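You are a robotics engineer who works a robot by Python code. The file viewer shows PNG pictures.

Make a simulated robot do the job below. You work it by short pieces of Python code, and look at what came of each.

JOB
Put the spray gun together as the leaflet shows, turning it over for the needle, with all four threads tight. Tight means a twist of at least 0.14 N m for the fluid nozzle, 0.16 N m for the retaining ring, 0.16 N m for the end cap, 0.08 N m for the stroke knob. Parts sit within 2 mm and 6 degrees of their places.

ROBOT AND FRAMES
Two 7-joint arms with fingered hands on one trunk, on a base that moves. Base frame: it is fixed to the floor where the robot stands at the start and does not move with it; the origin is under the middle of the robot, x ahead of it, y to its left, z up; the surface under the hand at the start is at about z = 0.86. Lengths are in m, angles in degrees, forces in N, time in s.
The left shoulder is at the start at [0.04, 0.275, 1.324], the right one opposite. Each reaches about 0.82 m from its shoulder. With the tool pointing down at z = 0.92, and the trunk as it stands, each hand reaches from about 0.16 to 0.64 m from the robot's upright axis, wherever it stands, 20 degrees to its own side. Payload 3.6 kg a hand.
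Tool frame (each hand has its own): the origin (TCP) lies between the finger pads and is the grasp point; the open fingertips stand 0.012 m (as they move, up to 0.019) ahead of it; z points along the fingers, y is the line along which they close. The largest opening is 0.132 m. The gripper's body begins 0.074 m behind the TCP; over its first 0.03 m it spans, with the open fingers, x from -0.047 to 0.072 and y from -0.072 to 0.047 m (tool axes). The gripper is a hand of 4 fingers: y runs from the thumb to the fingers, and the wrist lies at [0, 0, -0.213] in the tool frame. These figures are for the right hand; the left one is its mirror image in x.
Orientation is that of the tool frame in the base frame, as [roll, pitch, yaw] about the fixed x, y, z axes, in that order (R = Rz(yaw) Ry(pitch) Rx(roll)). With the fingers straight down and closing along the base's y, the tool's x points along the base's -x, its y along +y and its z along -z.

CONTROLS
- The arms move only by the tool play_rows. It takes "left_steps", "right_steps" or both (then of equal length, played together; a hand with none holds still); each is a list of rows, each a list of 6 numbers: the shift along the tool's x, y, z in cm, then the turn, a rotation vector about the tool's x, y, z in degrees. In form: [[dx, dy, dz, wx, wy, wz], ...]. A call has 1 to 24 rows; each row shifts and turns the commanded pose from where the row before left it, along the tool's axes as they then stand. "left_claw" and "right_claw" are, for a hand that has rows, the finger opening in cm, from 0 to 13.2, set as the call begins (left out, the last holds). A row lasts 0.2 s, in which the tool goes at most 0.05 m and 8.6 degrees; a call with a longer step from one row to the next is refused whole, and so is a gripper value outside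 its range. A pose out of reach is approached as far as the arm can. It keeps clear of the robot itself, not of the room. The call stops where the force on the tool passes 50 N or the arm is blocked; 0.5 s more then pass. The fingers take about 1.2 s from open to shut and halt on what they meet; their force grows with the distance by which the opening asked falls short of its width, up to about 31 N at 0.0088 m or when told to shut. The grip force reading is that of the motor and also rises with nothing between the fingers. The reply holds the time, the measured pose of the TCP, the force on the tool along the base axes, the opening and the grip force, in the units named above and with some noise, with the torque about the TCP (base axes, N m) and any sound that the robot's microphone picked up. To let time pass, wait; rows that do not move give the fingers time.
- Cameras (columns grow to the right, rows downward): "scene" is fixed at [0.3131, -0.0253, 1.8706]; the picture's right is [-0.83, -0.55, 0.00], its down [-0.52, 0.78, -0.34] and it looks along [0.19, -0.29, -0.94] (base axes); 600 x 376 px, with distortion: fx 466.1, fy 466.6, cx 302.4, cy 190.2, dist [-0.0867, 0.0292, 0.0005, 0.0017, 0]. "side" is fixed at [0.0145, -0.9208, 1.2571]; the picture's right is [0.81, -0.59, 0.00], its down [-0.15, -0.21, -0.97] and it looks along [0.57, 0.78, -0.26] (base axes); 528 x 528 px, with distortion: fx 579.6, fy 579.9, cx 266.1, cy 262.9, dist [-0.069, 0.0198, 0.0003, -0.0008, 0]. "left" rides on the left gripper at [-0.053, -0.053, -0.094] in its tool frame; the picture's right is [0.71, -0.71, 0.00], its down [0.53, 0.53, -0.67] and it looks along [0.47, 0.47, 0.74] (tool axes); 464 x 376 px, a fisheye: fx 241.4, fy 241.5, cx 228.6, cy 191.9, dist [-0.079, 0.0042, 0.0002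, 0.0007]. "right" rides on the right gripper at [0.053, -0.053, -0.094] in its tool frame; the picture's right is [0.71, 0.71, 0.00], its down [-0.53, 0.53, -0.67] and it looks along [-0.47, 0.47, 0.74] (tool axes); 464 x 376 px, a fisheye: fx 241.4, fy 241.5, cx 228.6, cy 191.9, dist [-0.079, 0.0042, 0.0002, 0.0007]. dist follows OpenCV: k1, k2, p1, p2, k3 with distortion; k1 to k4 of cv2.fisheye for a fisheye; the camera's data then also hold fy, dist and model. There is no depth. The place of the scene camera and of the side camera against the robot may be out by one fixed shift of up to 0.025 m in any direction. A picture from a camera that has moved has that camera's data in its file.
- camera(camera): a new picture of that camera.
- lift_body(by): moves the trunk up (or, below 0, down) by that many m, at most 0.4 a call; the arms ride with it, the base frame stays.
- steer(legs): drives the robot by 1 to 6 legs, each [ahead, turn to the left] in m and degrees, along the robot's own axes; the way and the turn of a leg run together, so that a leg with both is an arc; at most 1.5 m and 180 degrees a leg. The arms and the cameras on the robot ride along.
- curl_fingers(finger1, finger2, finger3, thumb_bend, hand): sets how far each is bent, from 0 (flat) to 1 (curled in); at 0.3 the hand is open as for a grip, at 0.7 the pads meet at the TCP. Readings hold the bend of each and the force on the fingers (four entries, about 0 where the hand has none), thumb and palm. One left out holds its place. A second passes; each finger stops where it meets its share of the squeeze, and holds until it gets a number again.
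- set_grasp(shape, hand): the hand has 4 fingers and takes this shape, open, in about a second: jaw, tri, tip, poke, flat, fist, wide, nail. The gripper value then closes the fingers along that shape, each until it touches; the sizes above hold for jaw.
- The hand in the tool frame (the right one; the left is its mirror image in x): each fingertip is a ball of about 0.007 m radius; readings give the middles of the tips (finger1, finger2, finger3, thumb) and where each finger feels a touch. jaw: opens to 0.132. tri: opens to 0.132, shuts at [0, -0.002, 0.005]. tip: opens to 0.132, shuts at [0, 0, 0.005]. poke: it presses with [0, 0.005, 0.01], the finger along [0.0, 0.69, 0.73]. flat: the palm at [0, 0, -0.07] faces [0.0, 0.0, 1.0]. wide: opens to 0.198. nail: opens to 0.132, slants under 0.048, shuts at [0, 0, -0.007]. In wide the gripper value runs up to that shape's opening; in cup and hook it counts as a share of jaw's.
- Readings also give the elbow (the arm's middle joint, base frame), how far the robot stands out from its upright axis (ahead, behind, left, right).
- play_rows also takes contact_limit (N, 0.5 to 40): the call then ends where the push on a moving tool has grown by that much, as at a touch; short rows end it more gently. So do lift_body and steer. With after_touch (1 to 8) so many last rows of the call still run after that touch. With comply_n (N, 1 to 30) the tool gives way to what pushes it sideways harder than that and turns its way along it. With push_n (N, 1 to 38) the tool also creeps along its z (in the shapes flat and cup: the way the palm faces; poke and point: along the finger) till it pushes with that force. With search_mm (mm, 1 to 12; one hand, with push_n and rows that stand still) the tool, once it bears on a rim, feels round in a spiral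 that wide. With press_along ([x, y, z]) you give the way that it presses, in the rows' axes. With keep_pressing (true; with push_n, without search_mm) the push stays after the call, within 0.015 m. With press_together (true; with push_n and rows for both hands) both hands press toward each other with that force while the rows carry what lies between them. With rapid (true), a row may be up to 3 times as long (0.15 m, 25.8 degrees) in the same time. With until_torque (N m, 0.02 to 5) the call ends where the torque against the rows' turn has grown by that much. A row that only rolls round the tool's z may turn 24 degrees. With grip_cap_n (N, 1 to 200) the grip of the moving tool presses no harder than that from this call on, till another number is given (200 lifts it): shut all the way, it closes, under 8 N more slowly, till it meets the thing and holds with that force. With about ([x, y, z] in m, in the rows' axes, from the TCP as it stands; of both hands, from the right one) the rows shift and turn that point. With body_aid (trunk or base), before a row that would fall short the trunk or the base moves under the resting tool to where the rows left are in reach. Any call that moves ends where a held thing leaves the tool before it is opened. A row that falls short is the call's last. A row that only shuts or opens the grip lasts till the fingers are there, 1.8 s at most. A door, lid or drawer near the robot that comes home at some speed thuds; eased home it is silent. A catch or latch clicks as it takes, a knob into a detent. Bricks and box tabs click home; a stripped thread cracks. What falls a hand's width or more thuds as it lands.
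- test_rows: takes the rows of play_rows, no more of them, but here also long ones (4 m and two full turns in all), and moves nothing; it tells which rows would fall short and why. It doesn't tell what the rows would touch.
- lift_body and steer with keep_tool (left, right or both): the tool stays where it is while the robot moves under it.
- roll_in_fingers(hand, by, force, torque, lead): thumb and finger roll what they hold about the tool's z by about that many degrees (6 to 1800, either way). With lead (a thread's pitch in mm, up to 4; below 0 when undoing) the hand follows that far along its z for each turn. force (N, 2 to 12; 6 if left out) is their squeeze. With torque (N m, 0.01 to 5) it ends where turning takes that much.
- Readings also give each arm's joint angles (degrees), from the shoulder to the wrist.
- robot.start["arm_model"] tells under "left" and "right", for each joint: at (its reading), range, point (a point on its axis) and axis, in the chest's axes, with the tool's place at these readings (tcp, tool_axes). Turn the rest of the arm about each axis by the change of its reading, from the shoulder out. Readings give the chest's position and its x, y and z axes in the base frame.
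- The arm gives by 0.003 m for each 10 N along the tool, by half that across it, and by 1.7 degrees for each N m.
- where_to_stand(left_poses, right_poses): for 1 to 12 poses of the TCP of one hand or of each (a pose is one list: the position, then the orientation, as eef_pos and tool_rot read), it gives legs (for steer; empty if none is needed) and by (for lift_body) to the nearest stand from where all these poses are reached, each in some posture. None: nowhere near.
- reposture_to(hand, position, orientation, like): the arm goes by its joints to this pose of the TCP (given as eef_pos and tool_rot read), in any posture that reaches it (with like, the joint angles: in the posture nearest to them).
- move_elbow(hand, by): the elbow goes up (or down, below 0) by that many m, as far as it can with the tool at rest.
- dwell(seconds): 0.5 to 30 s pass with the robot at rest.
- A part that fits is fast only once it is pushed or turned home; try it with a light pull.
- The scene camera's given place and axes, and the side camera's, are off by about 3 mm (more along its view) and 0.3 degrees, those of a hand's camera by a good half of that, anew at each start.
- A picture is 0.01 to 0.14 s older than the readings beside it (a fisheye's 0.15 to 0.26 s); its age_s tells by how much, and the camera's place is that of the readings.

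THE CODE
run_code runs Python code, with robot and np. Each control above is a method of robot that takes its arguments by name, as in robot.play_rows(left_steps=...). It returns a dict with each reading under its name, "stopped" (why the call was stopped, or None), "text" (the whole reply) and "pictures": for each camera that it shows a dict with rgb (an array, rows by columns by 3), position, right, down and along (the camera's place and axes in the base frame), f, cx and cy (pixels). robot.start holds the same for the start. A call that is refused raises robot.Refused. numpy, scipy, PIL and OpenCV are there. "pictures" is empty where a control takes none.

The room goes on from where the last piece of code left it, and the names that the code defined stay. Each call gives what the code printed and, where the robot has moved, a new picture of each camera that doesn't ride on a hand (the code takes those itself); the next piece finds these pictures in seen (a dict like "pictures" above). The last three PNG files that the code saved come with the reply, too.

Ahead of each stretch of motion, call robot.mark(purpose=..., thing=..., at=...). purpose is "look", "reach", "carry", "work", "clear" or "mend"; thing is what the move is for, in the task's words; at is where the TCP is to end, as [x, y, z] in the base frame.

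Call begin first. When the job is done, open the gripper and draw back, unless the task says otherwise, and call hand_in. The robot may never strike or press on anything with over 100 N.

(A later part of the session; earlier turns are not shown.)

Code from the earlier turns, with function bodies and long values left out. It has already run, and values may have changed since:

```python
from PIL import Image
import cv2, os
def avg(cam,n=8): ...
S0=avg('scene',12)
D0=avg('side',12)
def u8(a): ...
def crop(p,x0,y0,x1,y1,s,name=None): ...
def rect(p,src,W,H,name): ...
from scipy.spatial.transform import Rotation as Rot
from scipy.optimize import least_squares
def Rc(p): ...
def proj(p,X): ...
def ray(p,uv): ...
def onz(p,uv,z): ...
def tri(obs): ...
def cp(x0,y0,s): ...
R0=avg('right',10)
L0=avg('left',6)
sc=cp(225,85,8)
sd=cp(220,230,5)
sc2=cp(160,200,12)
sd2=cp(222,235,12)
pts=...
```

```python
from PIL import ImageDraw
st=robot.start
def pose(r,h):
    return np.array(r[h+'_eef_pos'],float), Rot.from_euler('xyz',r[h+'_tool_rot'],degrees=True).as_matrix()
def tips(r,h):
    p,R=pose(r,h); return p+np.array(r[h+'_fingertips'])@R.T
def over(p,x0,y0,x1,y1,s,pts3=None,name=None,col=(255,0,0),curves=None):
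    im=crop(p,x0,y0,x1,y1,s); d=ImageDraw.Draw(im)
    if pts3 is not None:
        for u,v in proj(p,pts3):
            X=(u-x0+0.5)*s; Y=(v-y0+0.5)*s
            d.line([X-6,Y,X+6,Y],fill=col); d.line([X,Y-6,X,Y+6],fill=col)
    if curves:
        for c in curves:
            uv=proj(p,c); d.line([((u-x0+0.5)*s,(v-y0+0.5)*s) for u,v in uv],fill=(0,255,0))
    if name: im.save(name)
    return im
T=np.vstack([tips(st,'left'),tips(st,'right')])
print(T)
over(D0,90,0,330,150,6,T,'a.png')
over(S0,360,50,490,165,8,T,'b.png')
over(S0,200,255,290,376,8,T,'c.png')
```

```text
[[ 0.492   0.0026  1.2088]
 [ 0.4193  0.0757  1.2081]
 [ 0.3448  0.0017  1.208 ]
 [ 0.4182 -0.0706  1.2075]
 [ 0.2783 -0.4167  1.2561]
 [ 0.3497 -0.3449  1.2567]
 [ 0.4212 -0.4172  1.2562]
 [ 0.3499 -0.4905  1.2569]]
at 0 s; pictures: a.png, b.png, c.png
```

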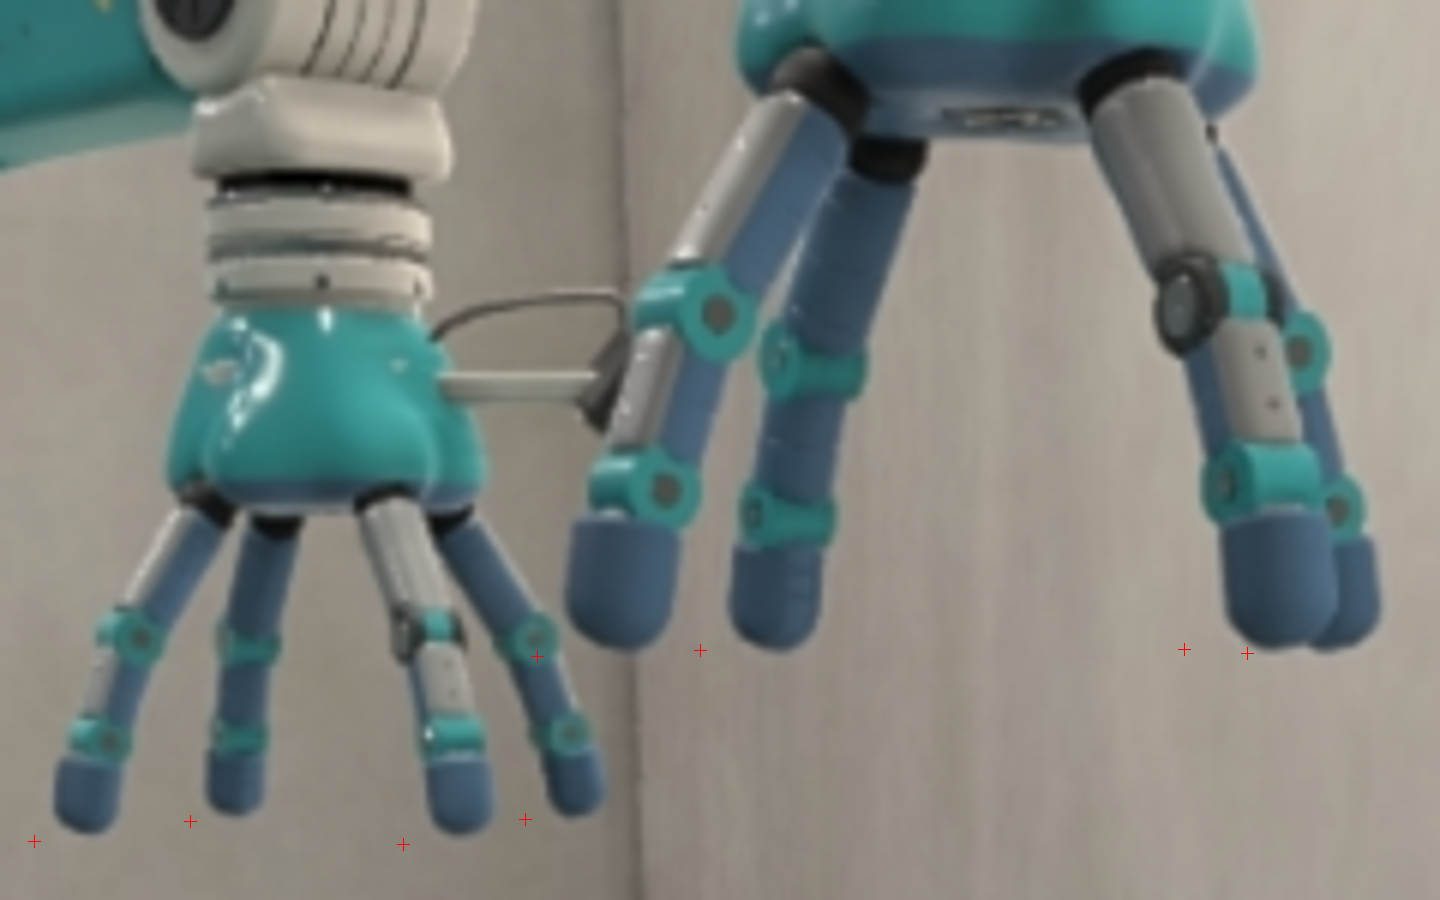

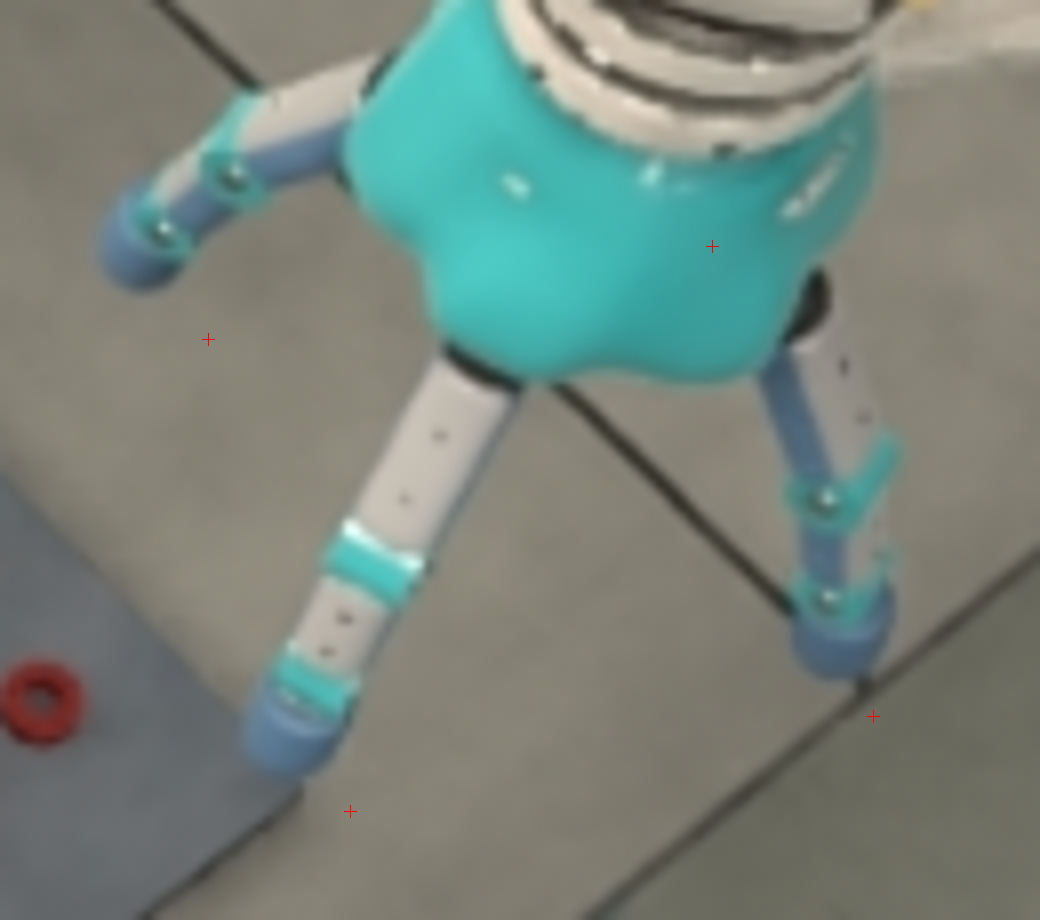

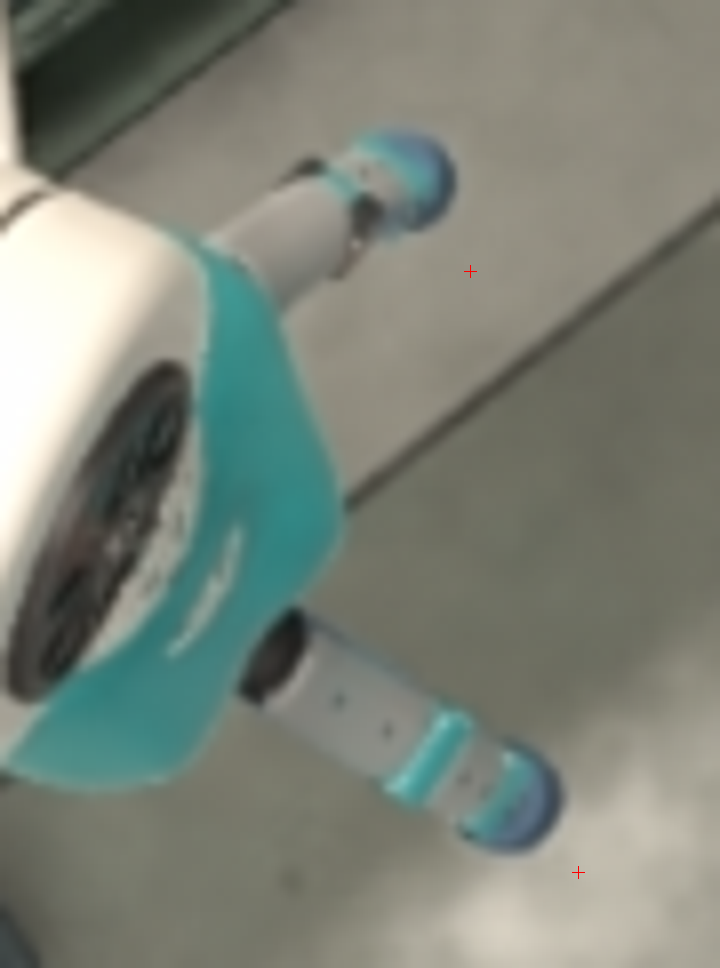

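```python
def adj(p,dt,dr):
    q=dict(p); Rm=Rot.from_rotvec(dr).as_matrix()
    q['position']=p['position']+dt
    for k in ['right','down','along']: q[k]=Rm@p[k]
    return q
rc=cp(110,15,6)
rp={'tray_nearR':rc(413,78),'tray_nearL':rc(860,812),'white':rc(401,374),'red':rc(303,281),'knob':rc(142,388),'blue':rc(403,586),'endcap':rc(608,802),'needle_top':rc(462,983),'aircap':rc(273,481),'base_c1':rc(857,970),'base_c2':rc(678,1043),'bolt':rc(779,1037)}
a_=cp(90,0,6); b_=cp(360,50,8); c_=cp(200,255,8)
fobs=[('D',2,a_(86,801)),('D',1,a_(234,787)),('D',3,a_(460,801)),('D',0,a_(575,787)),('D',4,a_(622,598)),('D',5,a_(775,604)),('D',7,a_(1280,593)),('D',6,a_(1333,604)),
('S',6,b_(142,250)),('S',5,b_(290,732)),('S',4,b_(838,635)),('S',3,c_(408,180)),('S',2,c_(511,800))]
names=list(pts)
X0=np.array([tri([(S0,pts[k][0]),(D0,pts[k][1])])[0] for k in names])
def unpack(x):
    sh=x[:3]
    return adj(S0,sh+x[3:6],x[6:9]),adj(D0,sh+x[9:12],x[12:15]),adj(R0,x[15:18],x[18:21]),x[21],x[22:].reshape(-1,3)
def res(x):
    S,D,Rr,dz,X=unpack(x); r=[]
    for i,k in enumerate(names):
        r+=list((proj(S,X[i])[0]-pts[k][0])/0.3)+list((proj(D,X[i])[0]-pts[k][1])/0.3)
        if k in rp: r+=list((proj(Rr,X[i])[0]-rp[k])/0.3)
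    for c,i,uv in fobs:
        r+=list((proj(S if c=='S' else D,T[i]+[0,0,dz])[0]-uv)/0.7)
    r+=list(x[:3]/0.02)+list(x[3:6]/0.003)+list(x[6:9]/0.004)+list(x[9:12]/0.003)+list(x[12:15]/0.004)+list(x[15:18]/0.0015)+list(x[18:21]/0.003)+[(dz-0.002)/0.002]
    return np.array(r)
s=least_squares(res,np.r_[np.zeros(22),X0.ravel()])
print(s.cost,s.x[:22]); Sx,Dx,Rx,dz,X=unpack(s.x)
for k,x in zip(names,X): print(k,x)
print(np.round(s.fun,1))
```

```text
29.685787902742096 [-0.0151  0.0041 -0.0073 -0.0006 -0.0012 -0.0016  0.0015  0.001   0.0016  0.0003  0.0013  0.0015 -0.0029 -0.0003 -0.0016  0.      0.0008  0.0003  0.0013
 -0.0013  0.0003  0.0015]
tray_nearR [ 0.3717 -0.5363  0.8669]
tray_farR [ 0.5411 -0.5892  0.8685]
tray_nearL [ 0.4723 -0.2145  0.8668]
tray_farL [ 0.6411 -0.2668  0.868 ]
white [ 0.4563 -0.4629  0.8725]
red [ 0.4499 -0.5137  0.8764]
knob [ 0.512  -0.5339  0.8903]
blue [ 0.514  -0.4098  0.8864]
endcap [ 0.5233 -0.2996  0.8995]
needle_top [ 0.5809 -0.3114  0.9666]
noz_tip [ 0.4597 -0.3855  0.9122]
aircap [ 0.5082 -0.4725  0.8941]
body_c1 [ 0.5614 -0.1101  0.9969]
body_c2 [ 0.6089 -0.1248  0.9966]
stand_c1 [ 0.5456 -0.1248  0.9447]
stand_c2 [ 0.6135 -0.1465  0.9446]
base_c1 [ 0.5289 -0.1528  0.8656]
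base_c2 [ 0.6126 -0.1784  0.8661]
bolt [ 0.5741 -0.1532  0.8714]
[-0.9 -0.6 -0.7  0.1 -0.8 -0.5  0.2  0.8  0.3 -0.2 -0.6  0.2 -0.5 -0.5 -0.8 -1.1 -0.2 -0.5 -0.3  0.1  0.1  0.1  0.3 -0.1  0.4 -0.1 -0.6  0.1 -0.1 -0.1 -0.1
 -0.7  0.3  0.3  0.3 -0.1  0.3  0.2  0.6 -0.7 -0.3  0.5  0.2  1.1 -0.1  0.1  0.5 -0.2  0.7 -0.5  0.5  0.7  0.6 -0.   0.1  0.4 -0.3 -0.7 -0.4  0.2  0.1 -0.1
  0.4 -0.1  0.8 -0.  -0.2 -0.5 -0.5  0.2  0.2  0.6  0.5 -0.2  0.3  0.6  0.5 -0.2  0.1  0.3  0.2 -0.1  0.5  0.1 -0.5  0.4 -1.   1.2 -0.  -0.8 -0.5  0.5  0.1
  0.6  0.   0.5  0.5 -0.3  0.2 -0.5  0.1  0.5  0.7 -0.3 -0.9  1.1 -0.7 -0.6  1.8  0.2  0.6 -0.6 -0.5 -0.1 -2.1  0.   2.7  0.4  1.3 -1.2 -2.1 -0.7 -1.   1.9
 -0.7 -1.  -0.8  0.2 -0.4 -0.2 -0.4 -0.5  0.4  0.3  0.4  0.1  0.4  0.5 -0.7 -0.1 -0.4  0.   0.5  0.2  0.4 -0.4  0.1 -0.2]
at 0 s; pictures: none, as the robot has not moved
```

```python
import time
CAL={'scene':(s.x[:3]+s.x[3:6],s.x[6:9].copy()),'side':(s.x[:3]+s.x[9:12],s.x[12:15].copy())}
def fix(cam,n=8):
    return adj(avg(cam,n),*CAL[cam])
def sample(p,X):
    sh=X.shape[:2]; uv=proj(p,X.reshape(-1,3)).astype(np.float32).reshape(*sh,2)
    return cv2.remap(p['rgb'].astype(np.float32),uv[...,0],uv[...,1],cv2.INTER_CUBIC)
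def elev(p,c,w,z0,z1,s=10,gam=1.0,grid=True):
    # vertical plane through axis c, facing the camera ; s px per mm
    d=np.array([c[0],c[1],0.])-np.array([*p['position'][:2],0.]); d/=np.linalg.norm(d); e=np.array([d[1],-d[0],0])
    a=(np.arange(int(2*w*1000*s))+0.5)/s/1000-w; z=z1-(np.arange(int(round((z1-z0)*1000*s)))+0.5)/s/1000
    A,Z=np.meshgrid(a,z); X=np.array([c[0],c[1],0.])+A[...,None]*e+Z[...,None]*np.array([0,0,1.])
    im=Image.fromarray(u8(255*(np.clip(sample(p,X),0,255)/255)**gam)); dr=ImageDraw.Draw(im)
    if grid:
        for zz in np.arange(np.ceil(z0*200)/200,z1,0.005):
            Y=(z1-zz)*1000*s; dr.line([0,Y,10,Y],fill=(255,255,0)); dr.line([w*1000*s-3,Y,w*1000*s+3,Y],fill=(255,0,0)); dr.text((12,Y-5),f'{zz*1000:.0f}',fill=(255,255,0))
        for aa in np.arange(-int(w*200)*5,w*1000,5):
            Xp=(aa+w*1000)*s; dr.line([Xp,im.size[1]-10,Xp,im.size[1]],fill=(255,255,0)); dr.text((Xp-5,im.size[1]-22),f'{aa:.0f}',fill=(255,255,0))
    return im
def top(p,c,w,z,s=10,gam=1.0,circ=(),yaw=0):
    # plan view at height z: up = +x, left = +y
    a=(np.arange(int(2*w*1000*s))+0.5)/s/1000-w
    A,B=np.meshgrid(a,a); cy,sy=np.cos(np.radians(yaw)),np.sin(np.radians(yaw))
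    X=np.stack([c[0]-B*cy+A*sy,c[1]-B*sy-A*cy,np.full_like(A,z)],-1)
    im=Image.fromarray(u8(255*(np.clip(sample(p,X),0,255)/255)**gam)); dr=ImageDraw.Draw(im); m=w*1000*s
    dr.line([m-8,m,m+8,m],fill=(255,0,0)); dr.line([m,m-8,m,m+8],fill=(255,0,0))
    for r in circ:
        r=r*1000*s; dr.ellipse([m-r,m-r,m+r,m+r],outline=(0,255,0))
    for aa in np.arange(-int(w*200)*5,w*1000,5):
        Xp=m+aa*s; dr.line([Xp,2*m-8,Xp,2*m],fill=(255,255,0)); dr.line([0,Xp,8,Xp],fill=(255,255,0))
    return im
def row(ims,name=None):
    W=sum(i.size[0] for i in ims); H=max(i.size[1] for i in ims); o=Image.new('RGB',(W,H)); x=0
    for i in ims: o.paste(i,(x,H-i.size[1])); x+=i.size[0]
    if name: o.save(name)
    return o
def col(ims,name=None):
    H=sum(i.size[1] for i in ims); W=max(i.size[0] for i in ims); o=Image.new('RGB',(W,H)); y=0
    for i in ims: o.paste(i,(0,y)); y+=i.size[1]
    if name: o.save(name)
    return o
W=dict(zip(names,X))
W['spring']=tri([(Sx,sc(463,562)),(Dx,sd(706,620))])[0]; print(W['spring'])
print(tri([(Sx,sc(558,563)),(Dx,sd(712,715))]))
W['body']=np.array([0.5925,-0.0936,1.0067])
col([row([elev(Dx,W[k],0.025,0.855,0.92,9,0.7) for k in ['white','red','noz_tip']]),row([elev(Dx,W[k],0.025,0.855,0.92,9,0.7) for k in ['aircap','blue','knob']])],'a.png')
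row([elev(Dx,W[k],0.025,0.855,0.975,9,0.6) for k in ['needle_top','spring','endcap']],'b.png')
row([elev(Dx,W['body'],0.06,0.86,1.02,7,0.7),top(Sx,W['body'],0.05,0.9967,7,1,(0.016,),-17.3)],'c.png')
```

```text
[ 0.5777 -0.3603  0.8987]
(array([ 0.5599, -0.3815,  0.8812]), [array([0.05, 0.15]), array([ 0.23, -0.09])])
at 0 s; pictures: a.png, b.png, c.png
```

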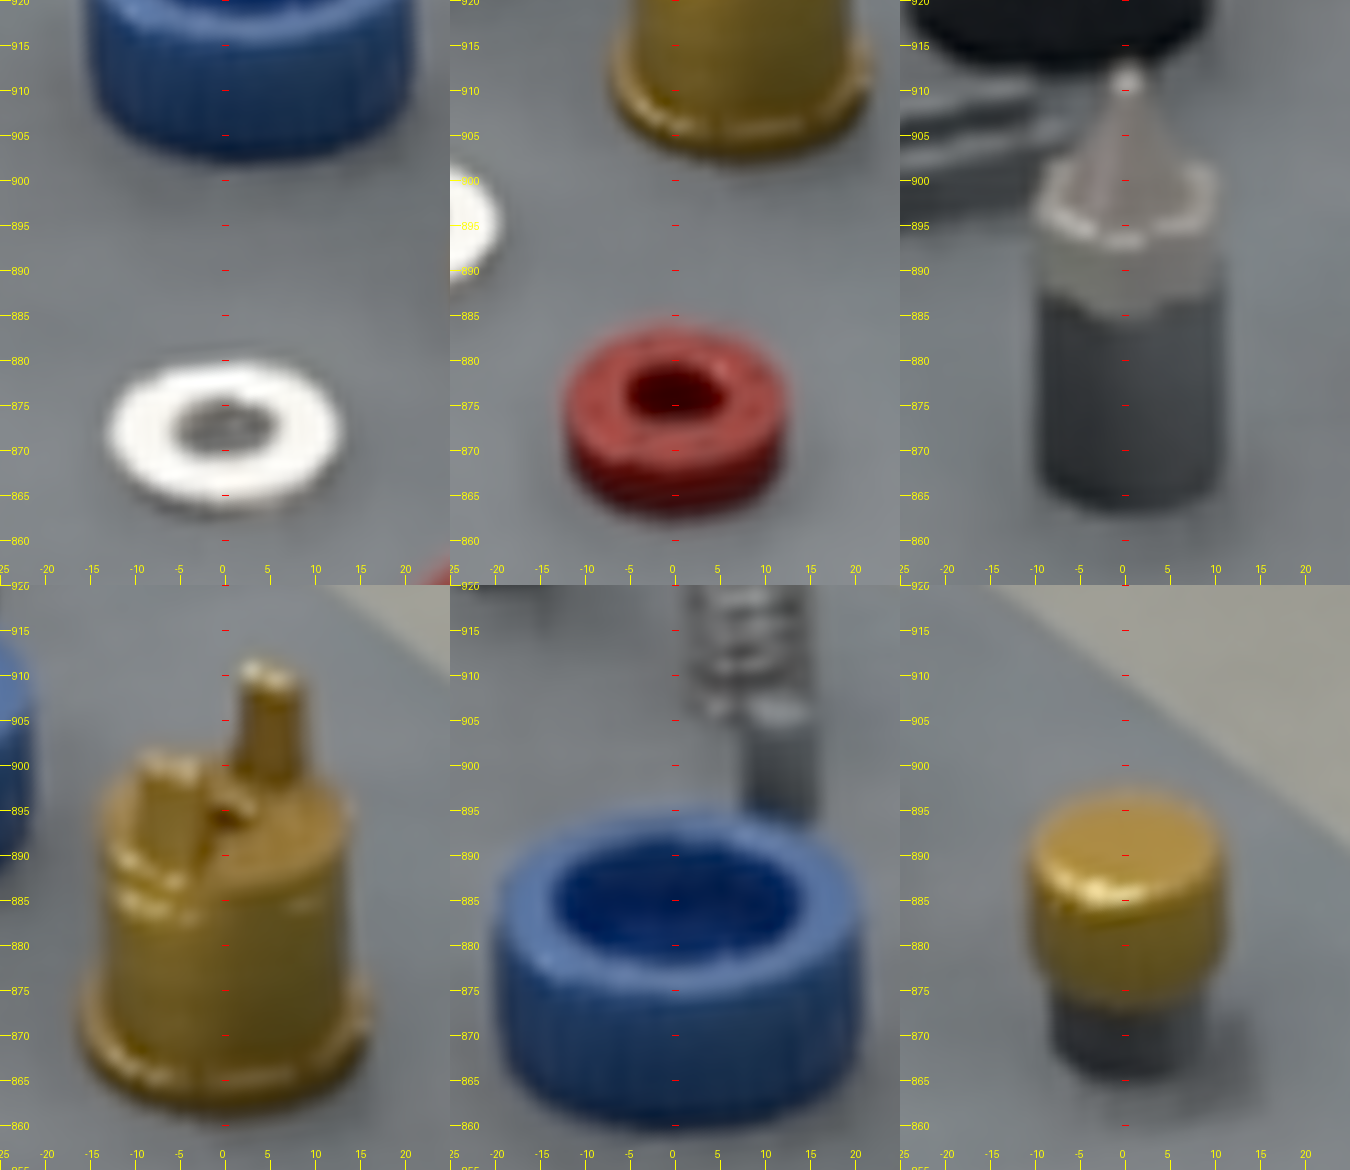

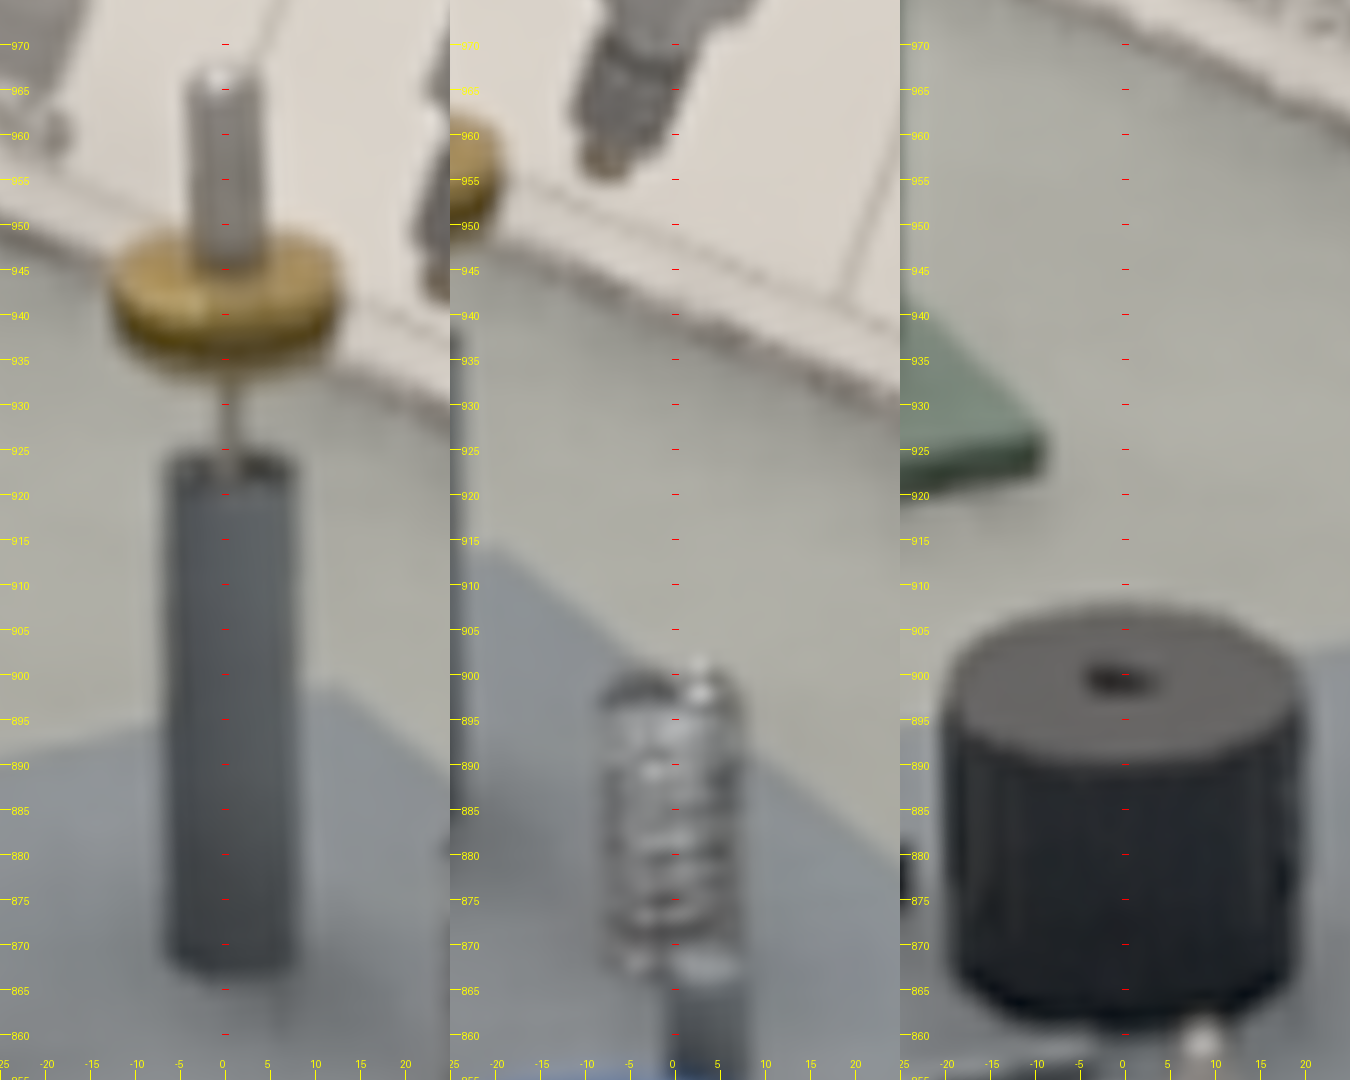

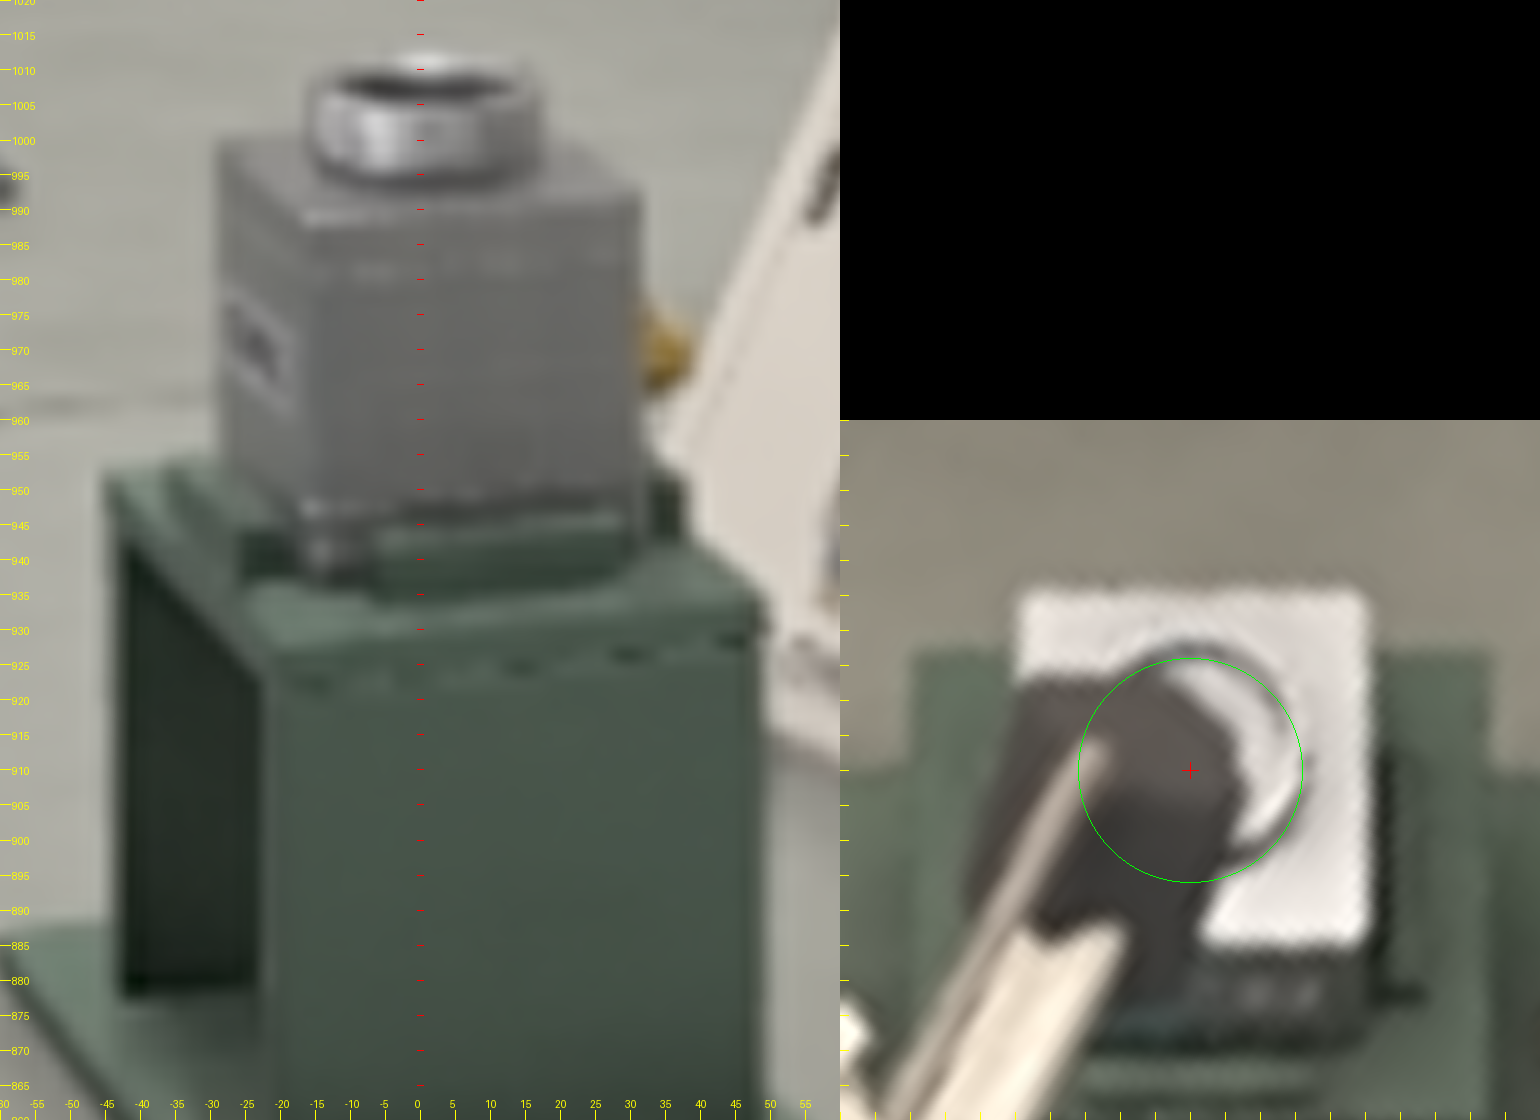

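```python
for nm,uv,z in [('edge1',(333,245),0.86),('edge2',(405,187),0.86),('edge3',(245,318),0.86),('leg',(382,229),0),('leg2',(541,95),0),('base1',(345,320),0.1),('base2',(331,343),0.1),('leaf',(238,133),0.86),('leaf2',(116,271),0.86)]:
    x=onz(Sx,uv,z); print(nm,x, 'u',x[0]*.955-x[1]*.297)
for nm,a,b in [('leafTR',(162,31),(493,186)),('leafTL',(0,192),(333,165)),('leafBR',(238,133),(420,353))]:
    x,e=tri([(Sx,a),(Dx,b)]); print(nm,x,'u',x[0]*.955-x[1]*.297,'v',x[0]*.297+x[1]*.955,e)
rp_=[[0.4563,-0.4629,0.88,180,0,180],[0.512,-0.534,0.885,180,0,180],[0.581,-0.311,0.96,180,0,180],[0.5925,-0.0936,1.0,180,0,180],[0.5925,-0.0936,1.12,180,0,180]]
lp_=[[0.5925,-0.0936,0.98,180,0,180],[0.5925,-0.0936,1.08,180,0,180]]
r=robot.where_to_stand(left_poses=lp_,right_poses=rp_); print(r['text'])
top(R0,(0.25,-0.1),0.5,0.1,1.0).save('a.png')
top(L0,(0.25,-0.1),0.5,0.1,1.0).save('b.png')
print(open('now.json').read()[:600])
```

```text
edge1 [ 0.3738 -0.2576  0.86  ] u 0.4334823360720896
edge2 [ 0.3089 -0.4644  0.86  ] u 0.4329529358487941
edge3 [ 0.4426 -0.0231  0.86  ] u 0.4295776800706382
leg [ 0.3069 -0.6289  0.    ] u 0.4799261916289422
leg2 [ 0.0071 -1.6091 -0.    ] u 0.4847295021013625
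base1 [ 0.2432 -0.2227  0.1   ] u 0.2984276489563024
base2 [ 0.2421 -0.1256  0.1   ] u 0.2684943179860255
leaf [ 0.7109 -0.3621  0.86  ] u 0.7864443397319981
leaf2 [0.7356 0.0563 0.86  ] u 0.6857616702240107
leafTR [ 0.8613 -0.3693  1.1259] u 0.9321906117435024 v -0.09686075693684842 [array([-0.04, -0.28]), array([-0.27,  0.19])]
leafTL [0.8854 0.0495 1.1239] u 0.8308324012083966 v 0.31018778134783775 [array([-0.13, -0.36]), array([-0.27,  0.14])]
leafBR [ 0.7108 -0.3621  0.8639] u 0.7863372927381788 v -0.13465683450805802 [array([-0.2, -0.7]), array([-0.97,  0.44])]
legs: [[0.3, 0.0]]
by: 0.0
{"scene": "pics/001_scene", "side": "pics/001_side"}
at 0 s; pictures: scene, side, a.png, b.png
```

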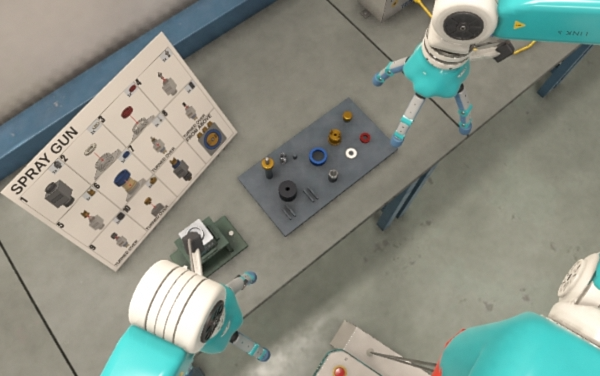

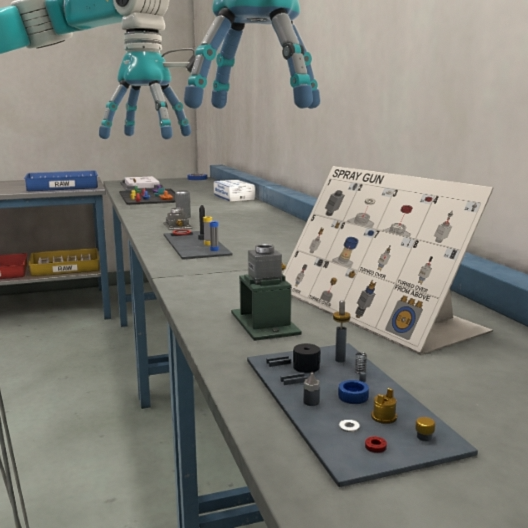

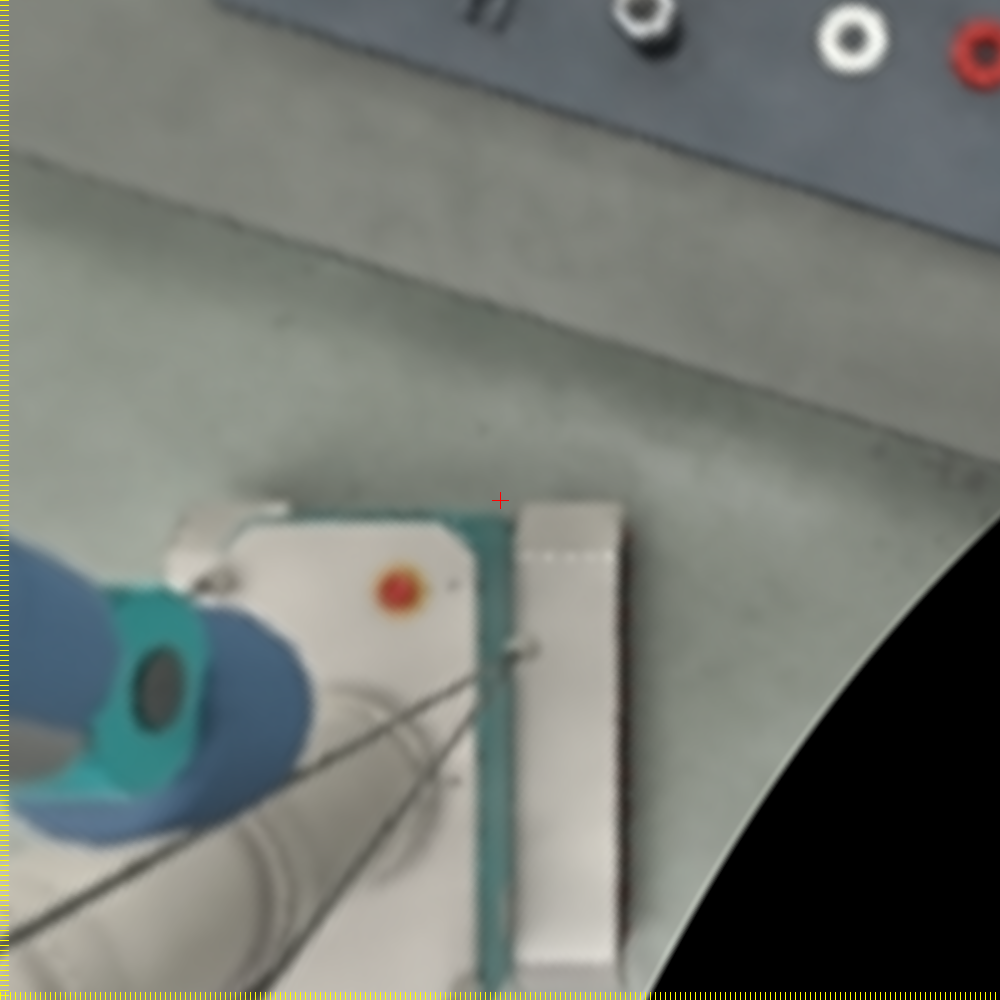

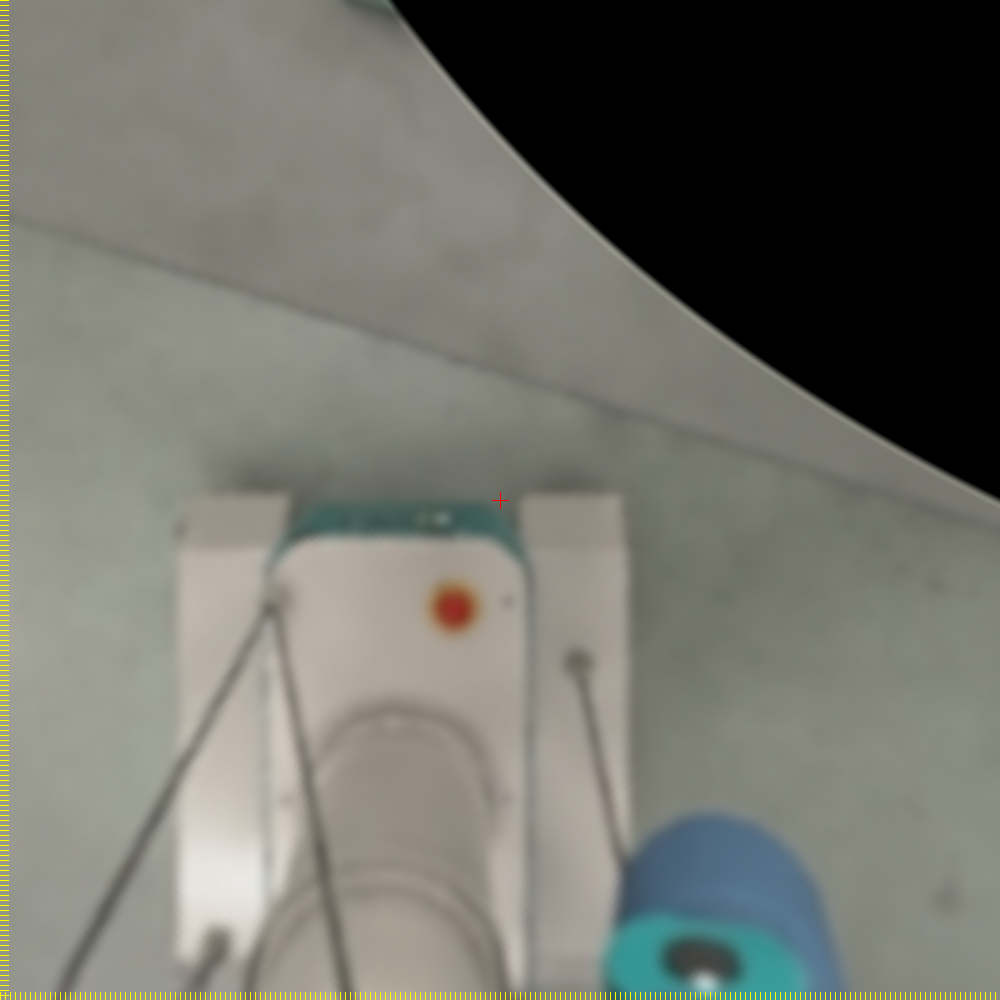

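```python
for i in range(3):
    r=robot.camera(camera='right'); print(list(r.keys()), r['pictures']['right']['position'], r['pictures']['right']['along'])
print([m for m in dir(robot) if not m.startswith('_')])
r=robot.test_rows(right_steps=[[0,0,5,0,0,0],[0,0,0,0,0,80]]); print(r['text']); print(r.keys())
for h,pp in (('right',R0),('left',L0)):
    p,R=pose(st,h); print(h,R.T@(pp['position']-p), (Rc(pp)@R))
```

```text
['stopped', 'text', 'taken', 'pictures'] [ 0.297  -0.4715  1.3548] [ 0.4736  0.473  -0.743 ]
['stopped', 'text', 'taken', 'pictures'] [ 0.297  -0.4715  1.3548] [ 0.4736  0.473  -0.743 ]
['stopped', 'text', 'taken', 'pictures'] [ 0.297  -0.4715  1.3548] [ 0.4736  0.473  -0.743 ]
['Refused', 'start']
right hand would fall short: row 2 (row 2: joint 2, 7 at its end (1 is at the shoulder); short by 0.002 m and 9.0 degrees; another posture of the arm reaches the last pose; with body_aid the robot looks for a place from which the rows are in reach)
right fingertips at the last pose, as now bent (base frame): [[0.336, -0.347, 1.207], [0.42, -0.405, 1.207], [0.361, -0.489, 1.207], [0.277, -0.43, 1.207]]
dict_keys(['stopped', 'text', 'right hand would fall short', 'right fingertips at the last pose, as now bent (base frame)', 'pictures'])
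right [ 0.0523 -0.0543 -0.0937] [[ 0.7082  0.706  -0.0021]
 [-0.5267  0.5263 -0.6675]
 [-0.4702  0.4738  0.7446]]
left [-0.0537 -0.0535 -0.0951] [[ 0.7061 -0.7082 -0.0008]
 [ 0.5263  0.5255 -0.6685]
 [ 0.4738  0.4716  0.7437]]
at 0 s; pictures: scene, side
```

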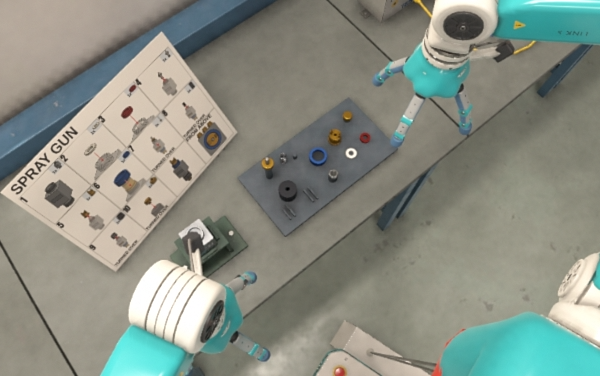

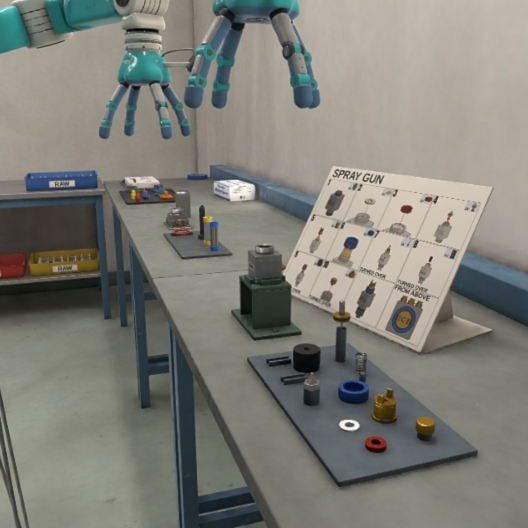

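```python
LOG=[]   # (hand -> reading pose, camera pose) to refine the camera mount
def campose(h):
    p=robot.camera(camera=h)['pictures'][h]; return np.array(p['position']),Rc(p).T
MOUNT={'left':[], 'right':[]}
def note(r):
    global last
    last=r
    for h in ('left','right'):
        if h+'_eef_pos' in r:
            p,R=pose(r,h); cpos,cR=campose(h)
            MOUNT[h].append((R.T@(cpos-p),R.T@cR))
    LOG.append({k:v for k,v in r.items() if k!='pictures'})
    return r
def mount(h):
    t=np.median([m[0] for m in MOUNT[h]],0); Rm=Rot.from_matrix(np.array([m[1] for m in MOUNT[h]])).mean().as_matrix(); return t,Rm
def tool(h):
    t,Rm=mount(h); cpos,cR=campose(h); R=cR@Rm.T; return cpos-R@t,R
def eul(R): return Rot.from_matrix(R).as_euler('xyz',degrees=True)
def show(r,hs=('right',)):
    print('t',r.get('clock'),'stopped:',r.get('stopped'))
    for h in hs:
        print(h,'pos',r[h+'_eef_pos'],'rot',r[h+'_tool_rot'],'F',r[h+'_wrist_force'],'T',r[h+'_wrist_torque'],'w',r[h+'_gripper_width'],'gf',r[h+'_grasp_force'],r[h+'_shape'])
        print('   ff',r[h+'_finger forces'],'tips',r[h+'_fingertips'],'q',r[h+'_joint angles'])
    known=set(st.keys())
    ex={k:v for k,v in r.items() if k not in known}
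    if ex: print('   extra',ex)
note(st)
robot.mark(purpose='reach',thing='white seal',at=[0.456,-0.463,0.872])
r=note(robot.steer(legs=[[0.17,-12]]))
print(r['text'])
```

```text
clock: 2.1
left_eef_pos: [0.5793, -0.0955, 1.2136]
left_tool_rot: [-179.9, 0.0, 168.1]
left_wrist_force: [-0.7, -0.8, -0.4]
left_wrist_torque: [0.03, -0.04, -0.01]
left_gripper_width: 0.1318
left_grasp_force: 0.0
left_shape: jaw
left_bend: [0.3, 0.3, 0.3, 0.3]
left_finger forces: [0.0, 0.1, 0.0, 0.0, 0.0, 0.1]
left_fingertips: [[-0.0736, 0.0008, 0.0046], [-0.0009, 0.0739, 0.0052], [0.0736, -0.0001, 0.0052], [0.0002, -0.0724, 0.0058]]
left_joint angles: [105.7, 28.6, -76.7, 86.3, -71.9, 89.9, -10.6]
left_elbow: [0.5597, 0.1941, 1.4189]
right_eef_pos: [0.4252, -0.4919, 1.262]
right_tool_rot: [180.0, 0.2, 168.1]
right_wrist_force: [0.2, -0.3, 0.0]
right_wrist_torque: [0.01, -0.01, -0.01]
right_gripper_width: 0.1316
right_grasp_force: 0.1
right_shape: jaw
right_bend: [0.3, 0.3, 0.3, 0.3]
right_finger forces: [0.1, 0.0, 0.0, 0.0, 0.0, 0.0]
right_fingertips: [[0.0714, 0.0005, 0.005], [0.0001, 0.0724, 0.0046], [-0.0715, 0.0002, 0.0053], [-0.0003, -0.0732, 0.0044]]
right_joint angles: [-9.5, 138.1, 11.7, 108.4, -44.3, 75.1, 108.7]
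right_elbow: [0.1399, -0.5036, 1.528]
trunk travel left (down, up): [-0.575, 0.101]
robot x, y, heading: [0.1673, -0.0103, -12.1]
stands out: [0.499, 0.259, 0.355, 0.564]
chest position: [0.1701, -0.0118, 1.2979]
chest axes: [[0.9786, -0.2056, -0.0025], [0.2056, 0.9786, 0.0002], [0.0024, -0.0007, 1.0]]
at 2 s; pictures: scene, side
```

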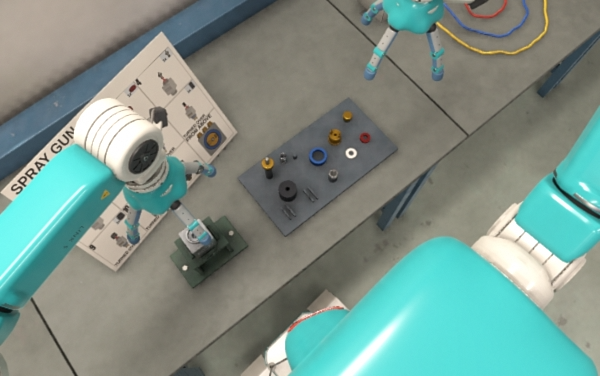

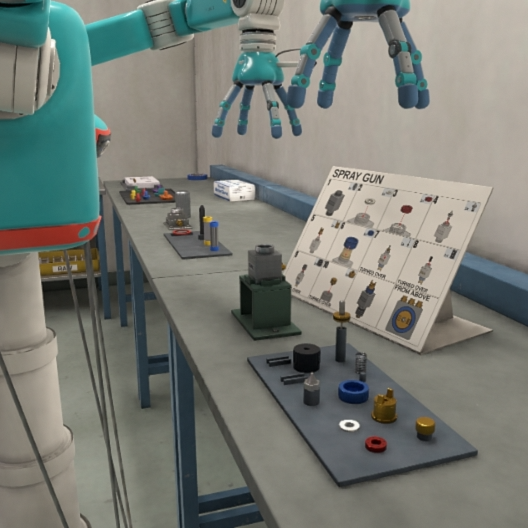

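```python
L1=avg('left',10); R1=avg('right',10); S1=fix('scene'); D1=fix('side')
print(proj(L1,W['body']))
u,v=proj(L1,W['body'])[0].astype(int)
crop(L1,u-60,max(v-50,0),u+60,v+70,9,'a.png')
row([top(L1,W['body'],0.04,1.0075,8,1,(0.016,0.013),-17.3),top(L1,W['body'],0.04,0.9967,8,1,(),-17.3)],'b.png')
row([top(R1,W['white'],0.03,0.8715,8,1,(0.012,)),top(S1,W['white'],0.03,0.8715,8,1,(0.012,)),top(D1,W['white'],0.03,0.8715,8,1,(0.012,))],'c.png')
```

```text
[[217.4301  72.578 ]]
at 2 s; pictures: a.png, b.png, c.png
```

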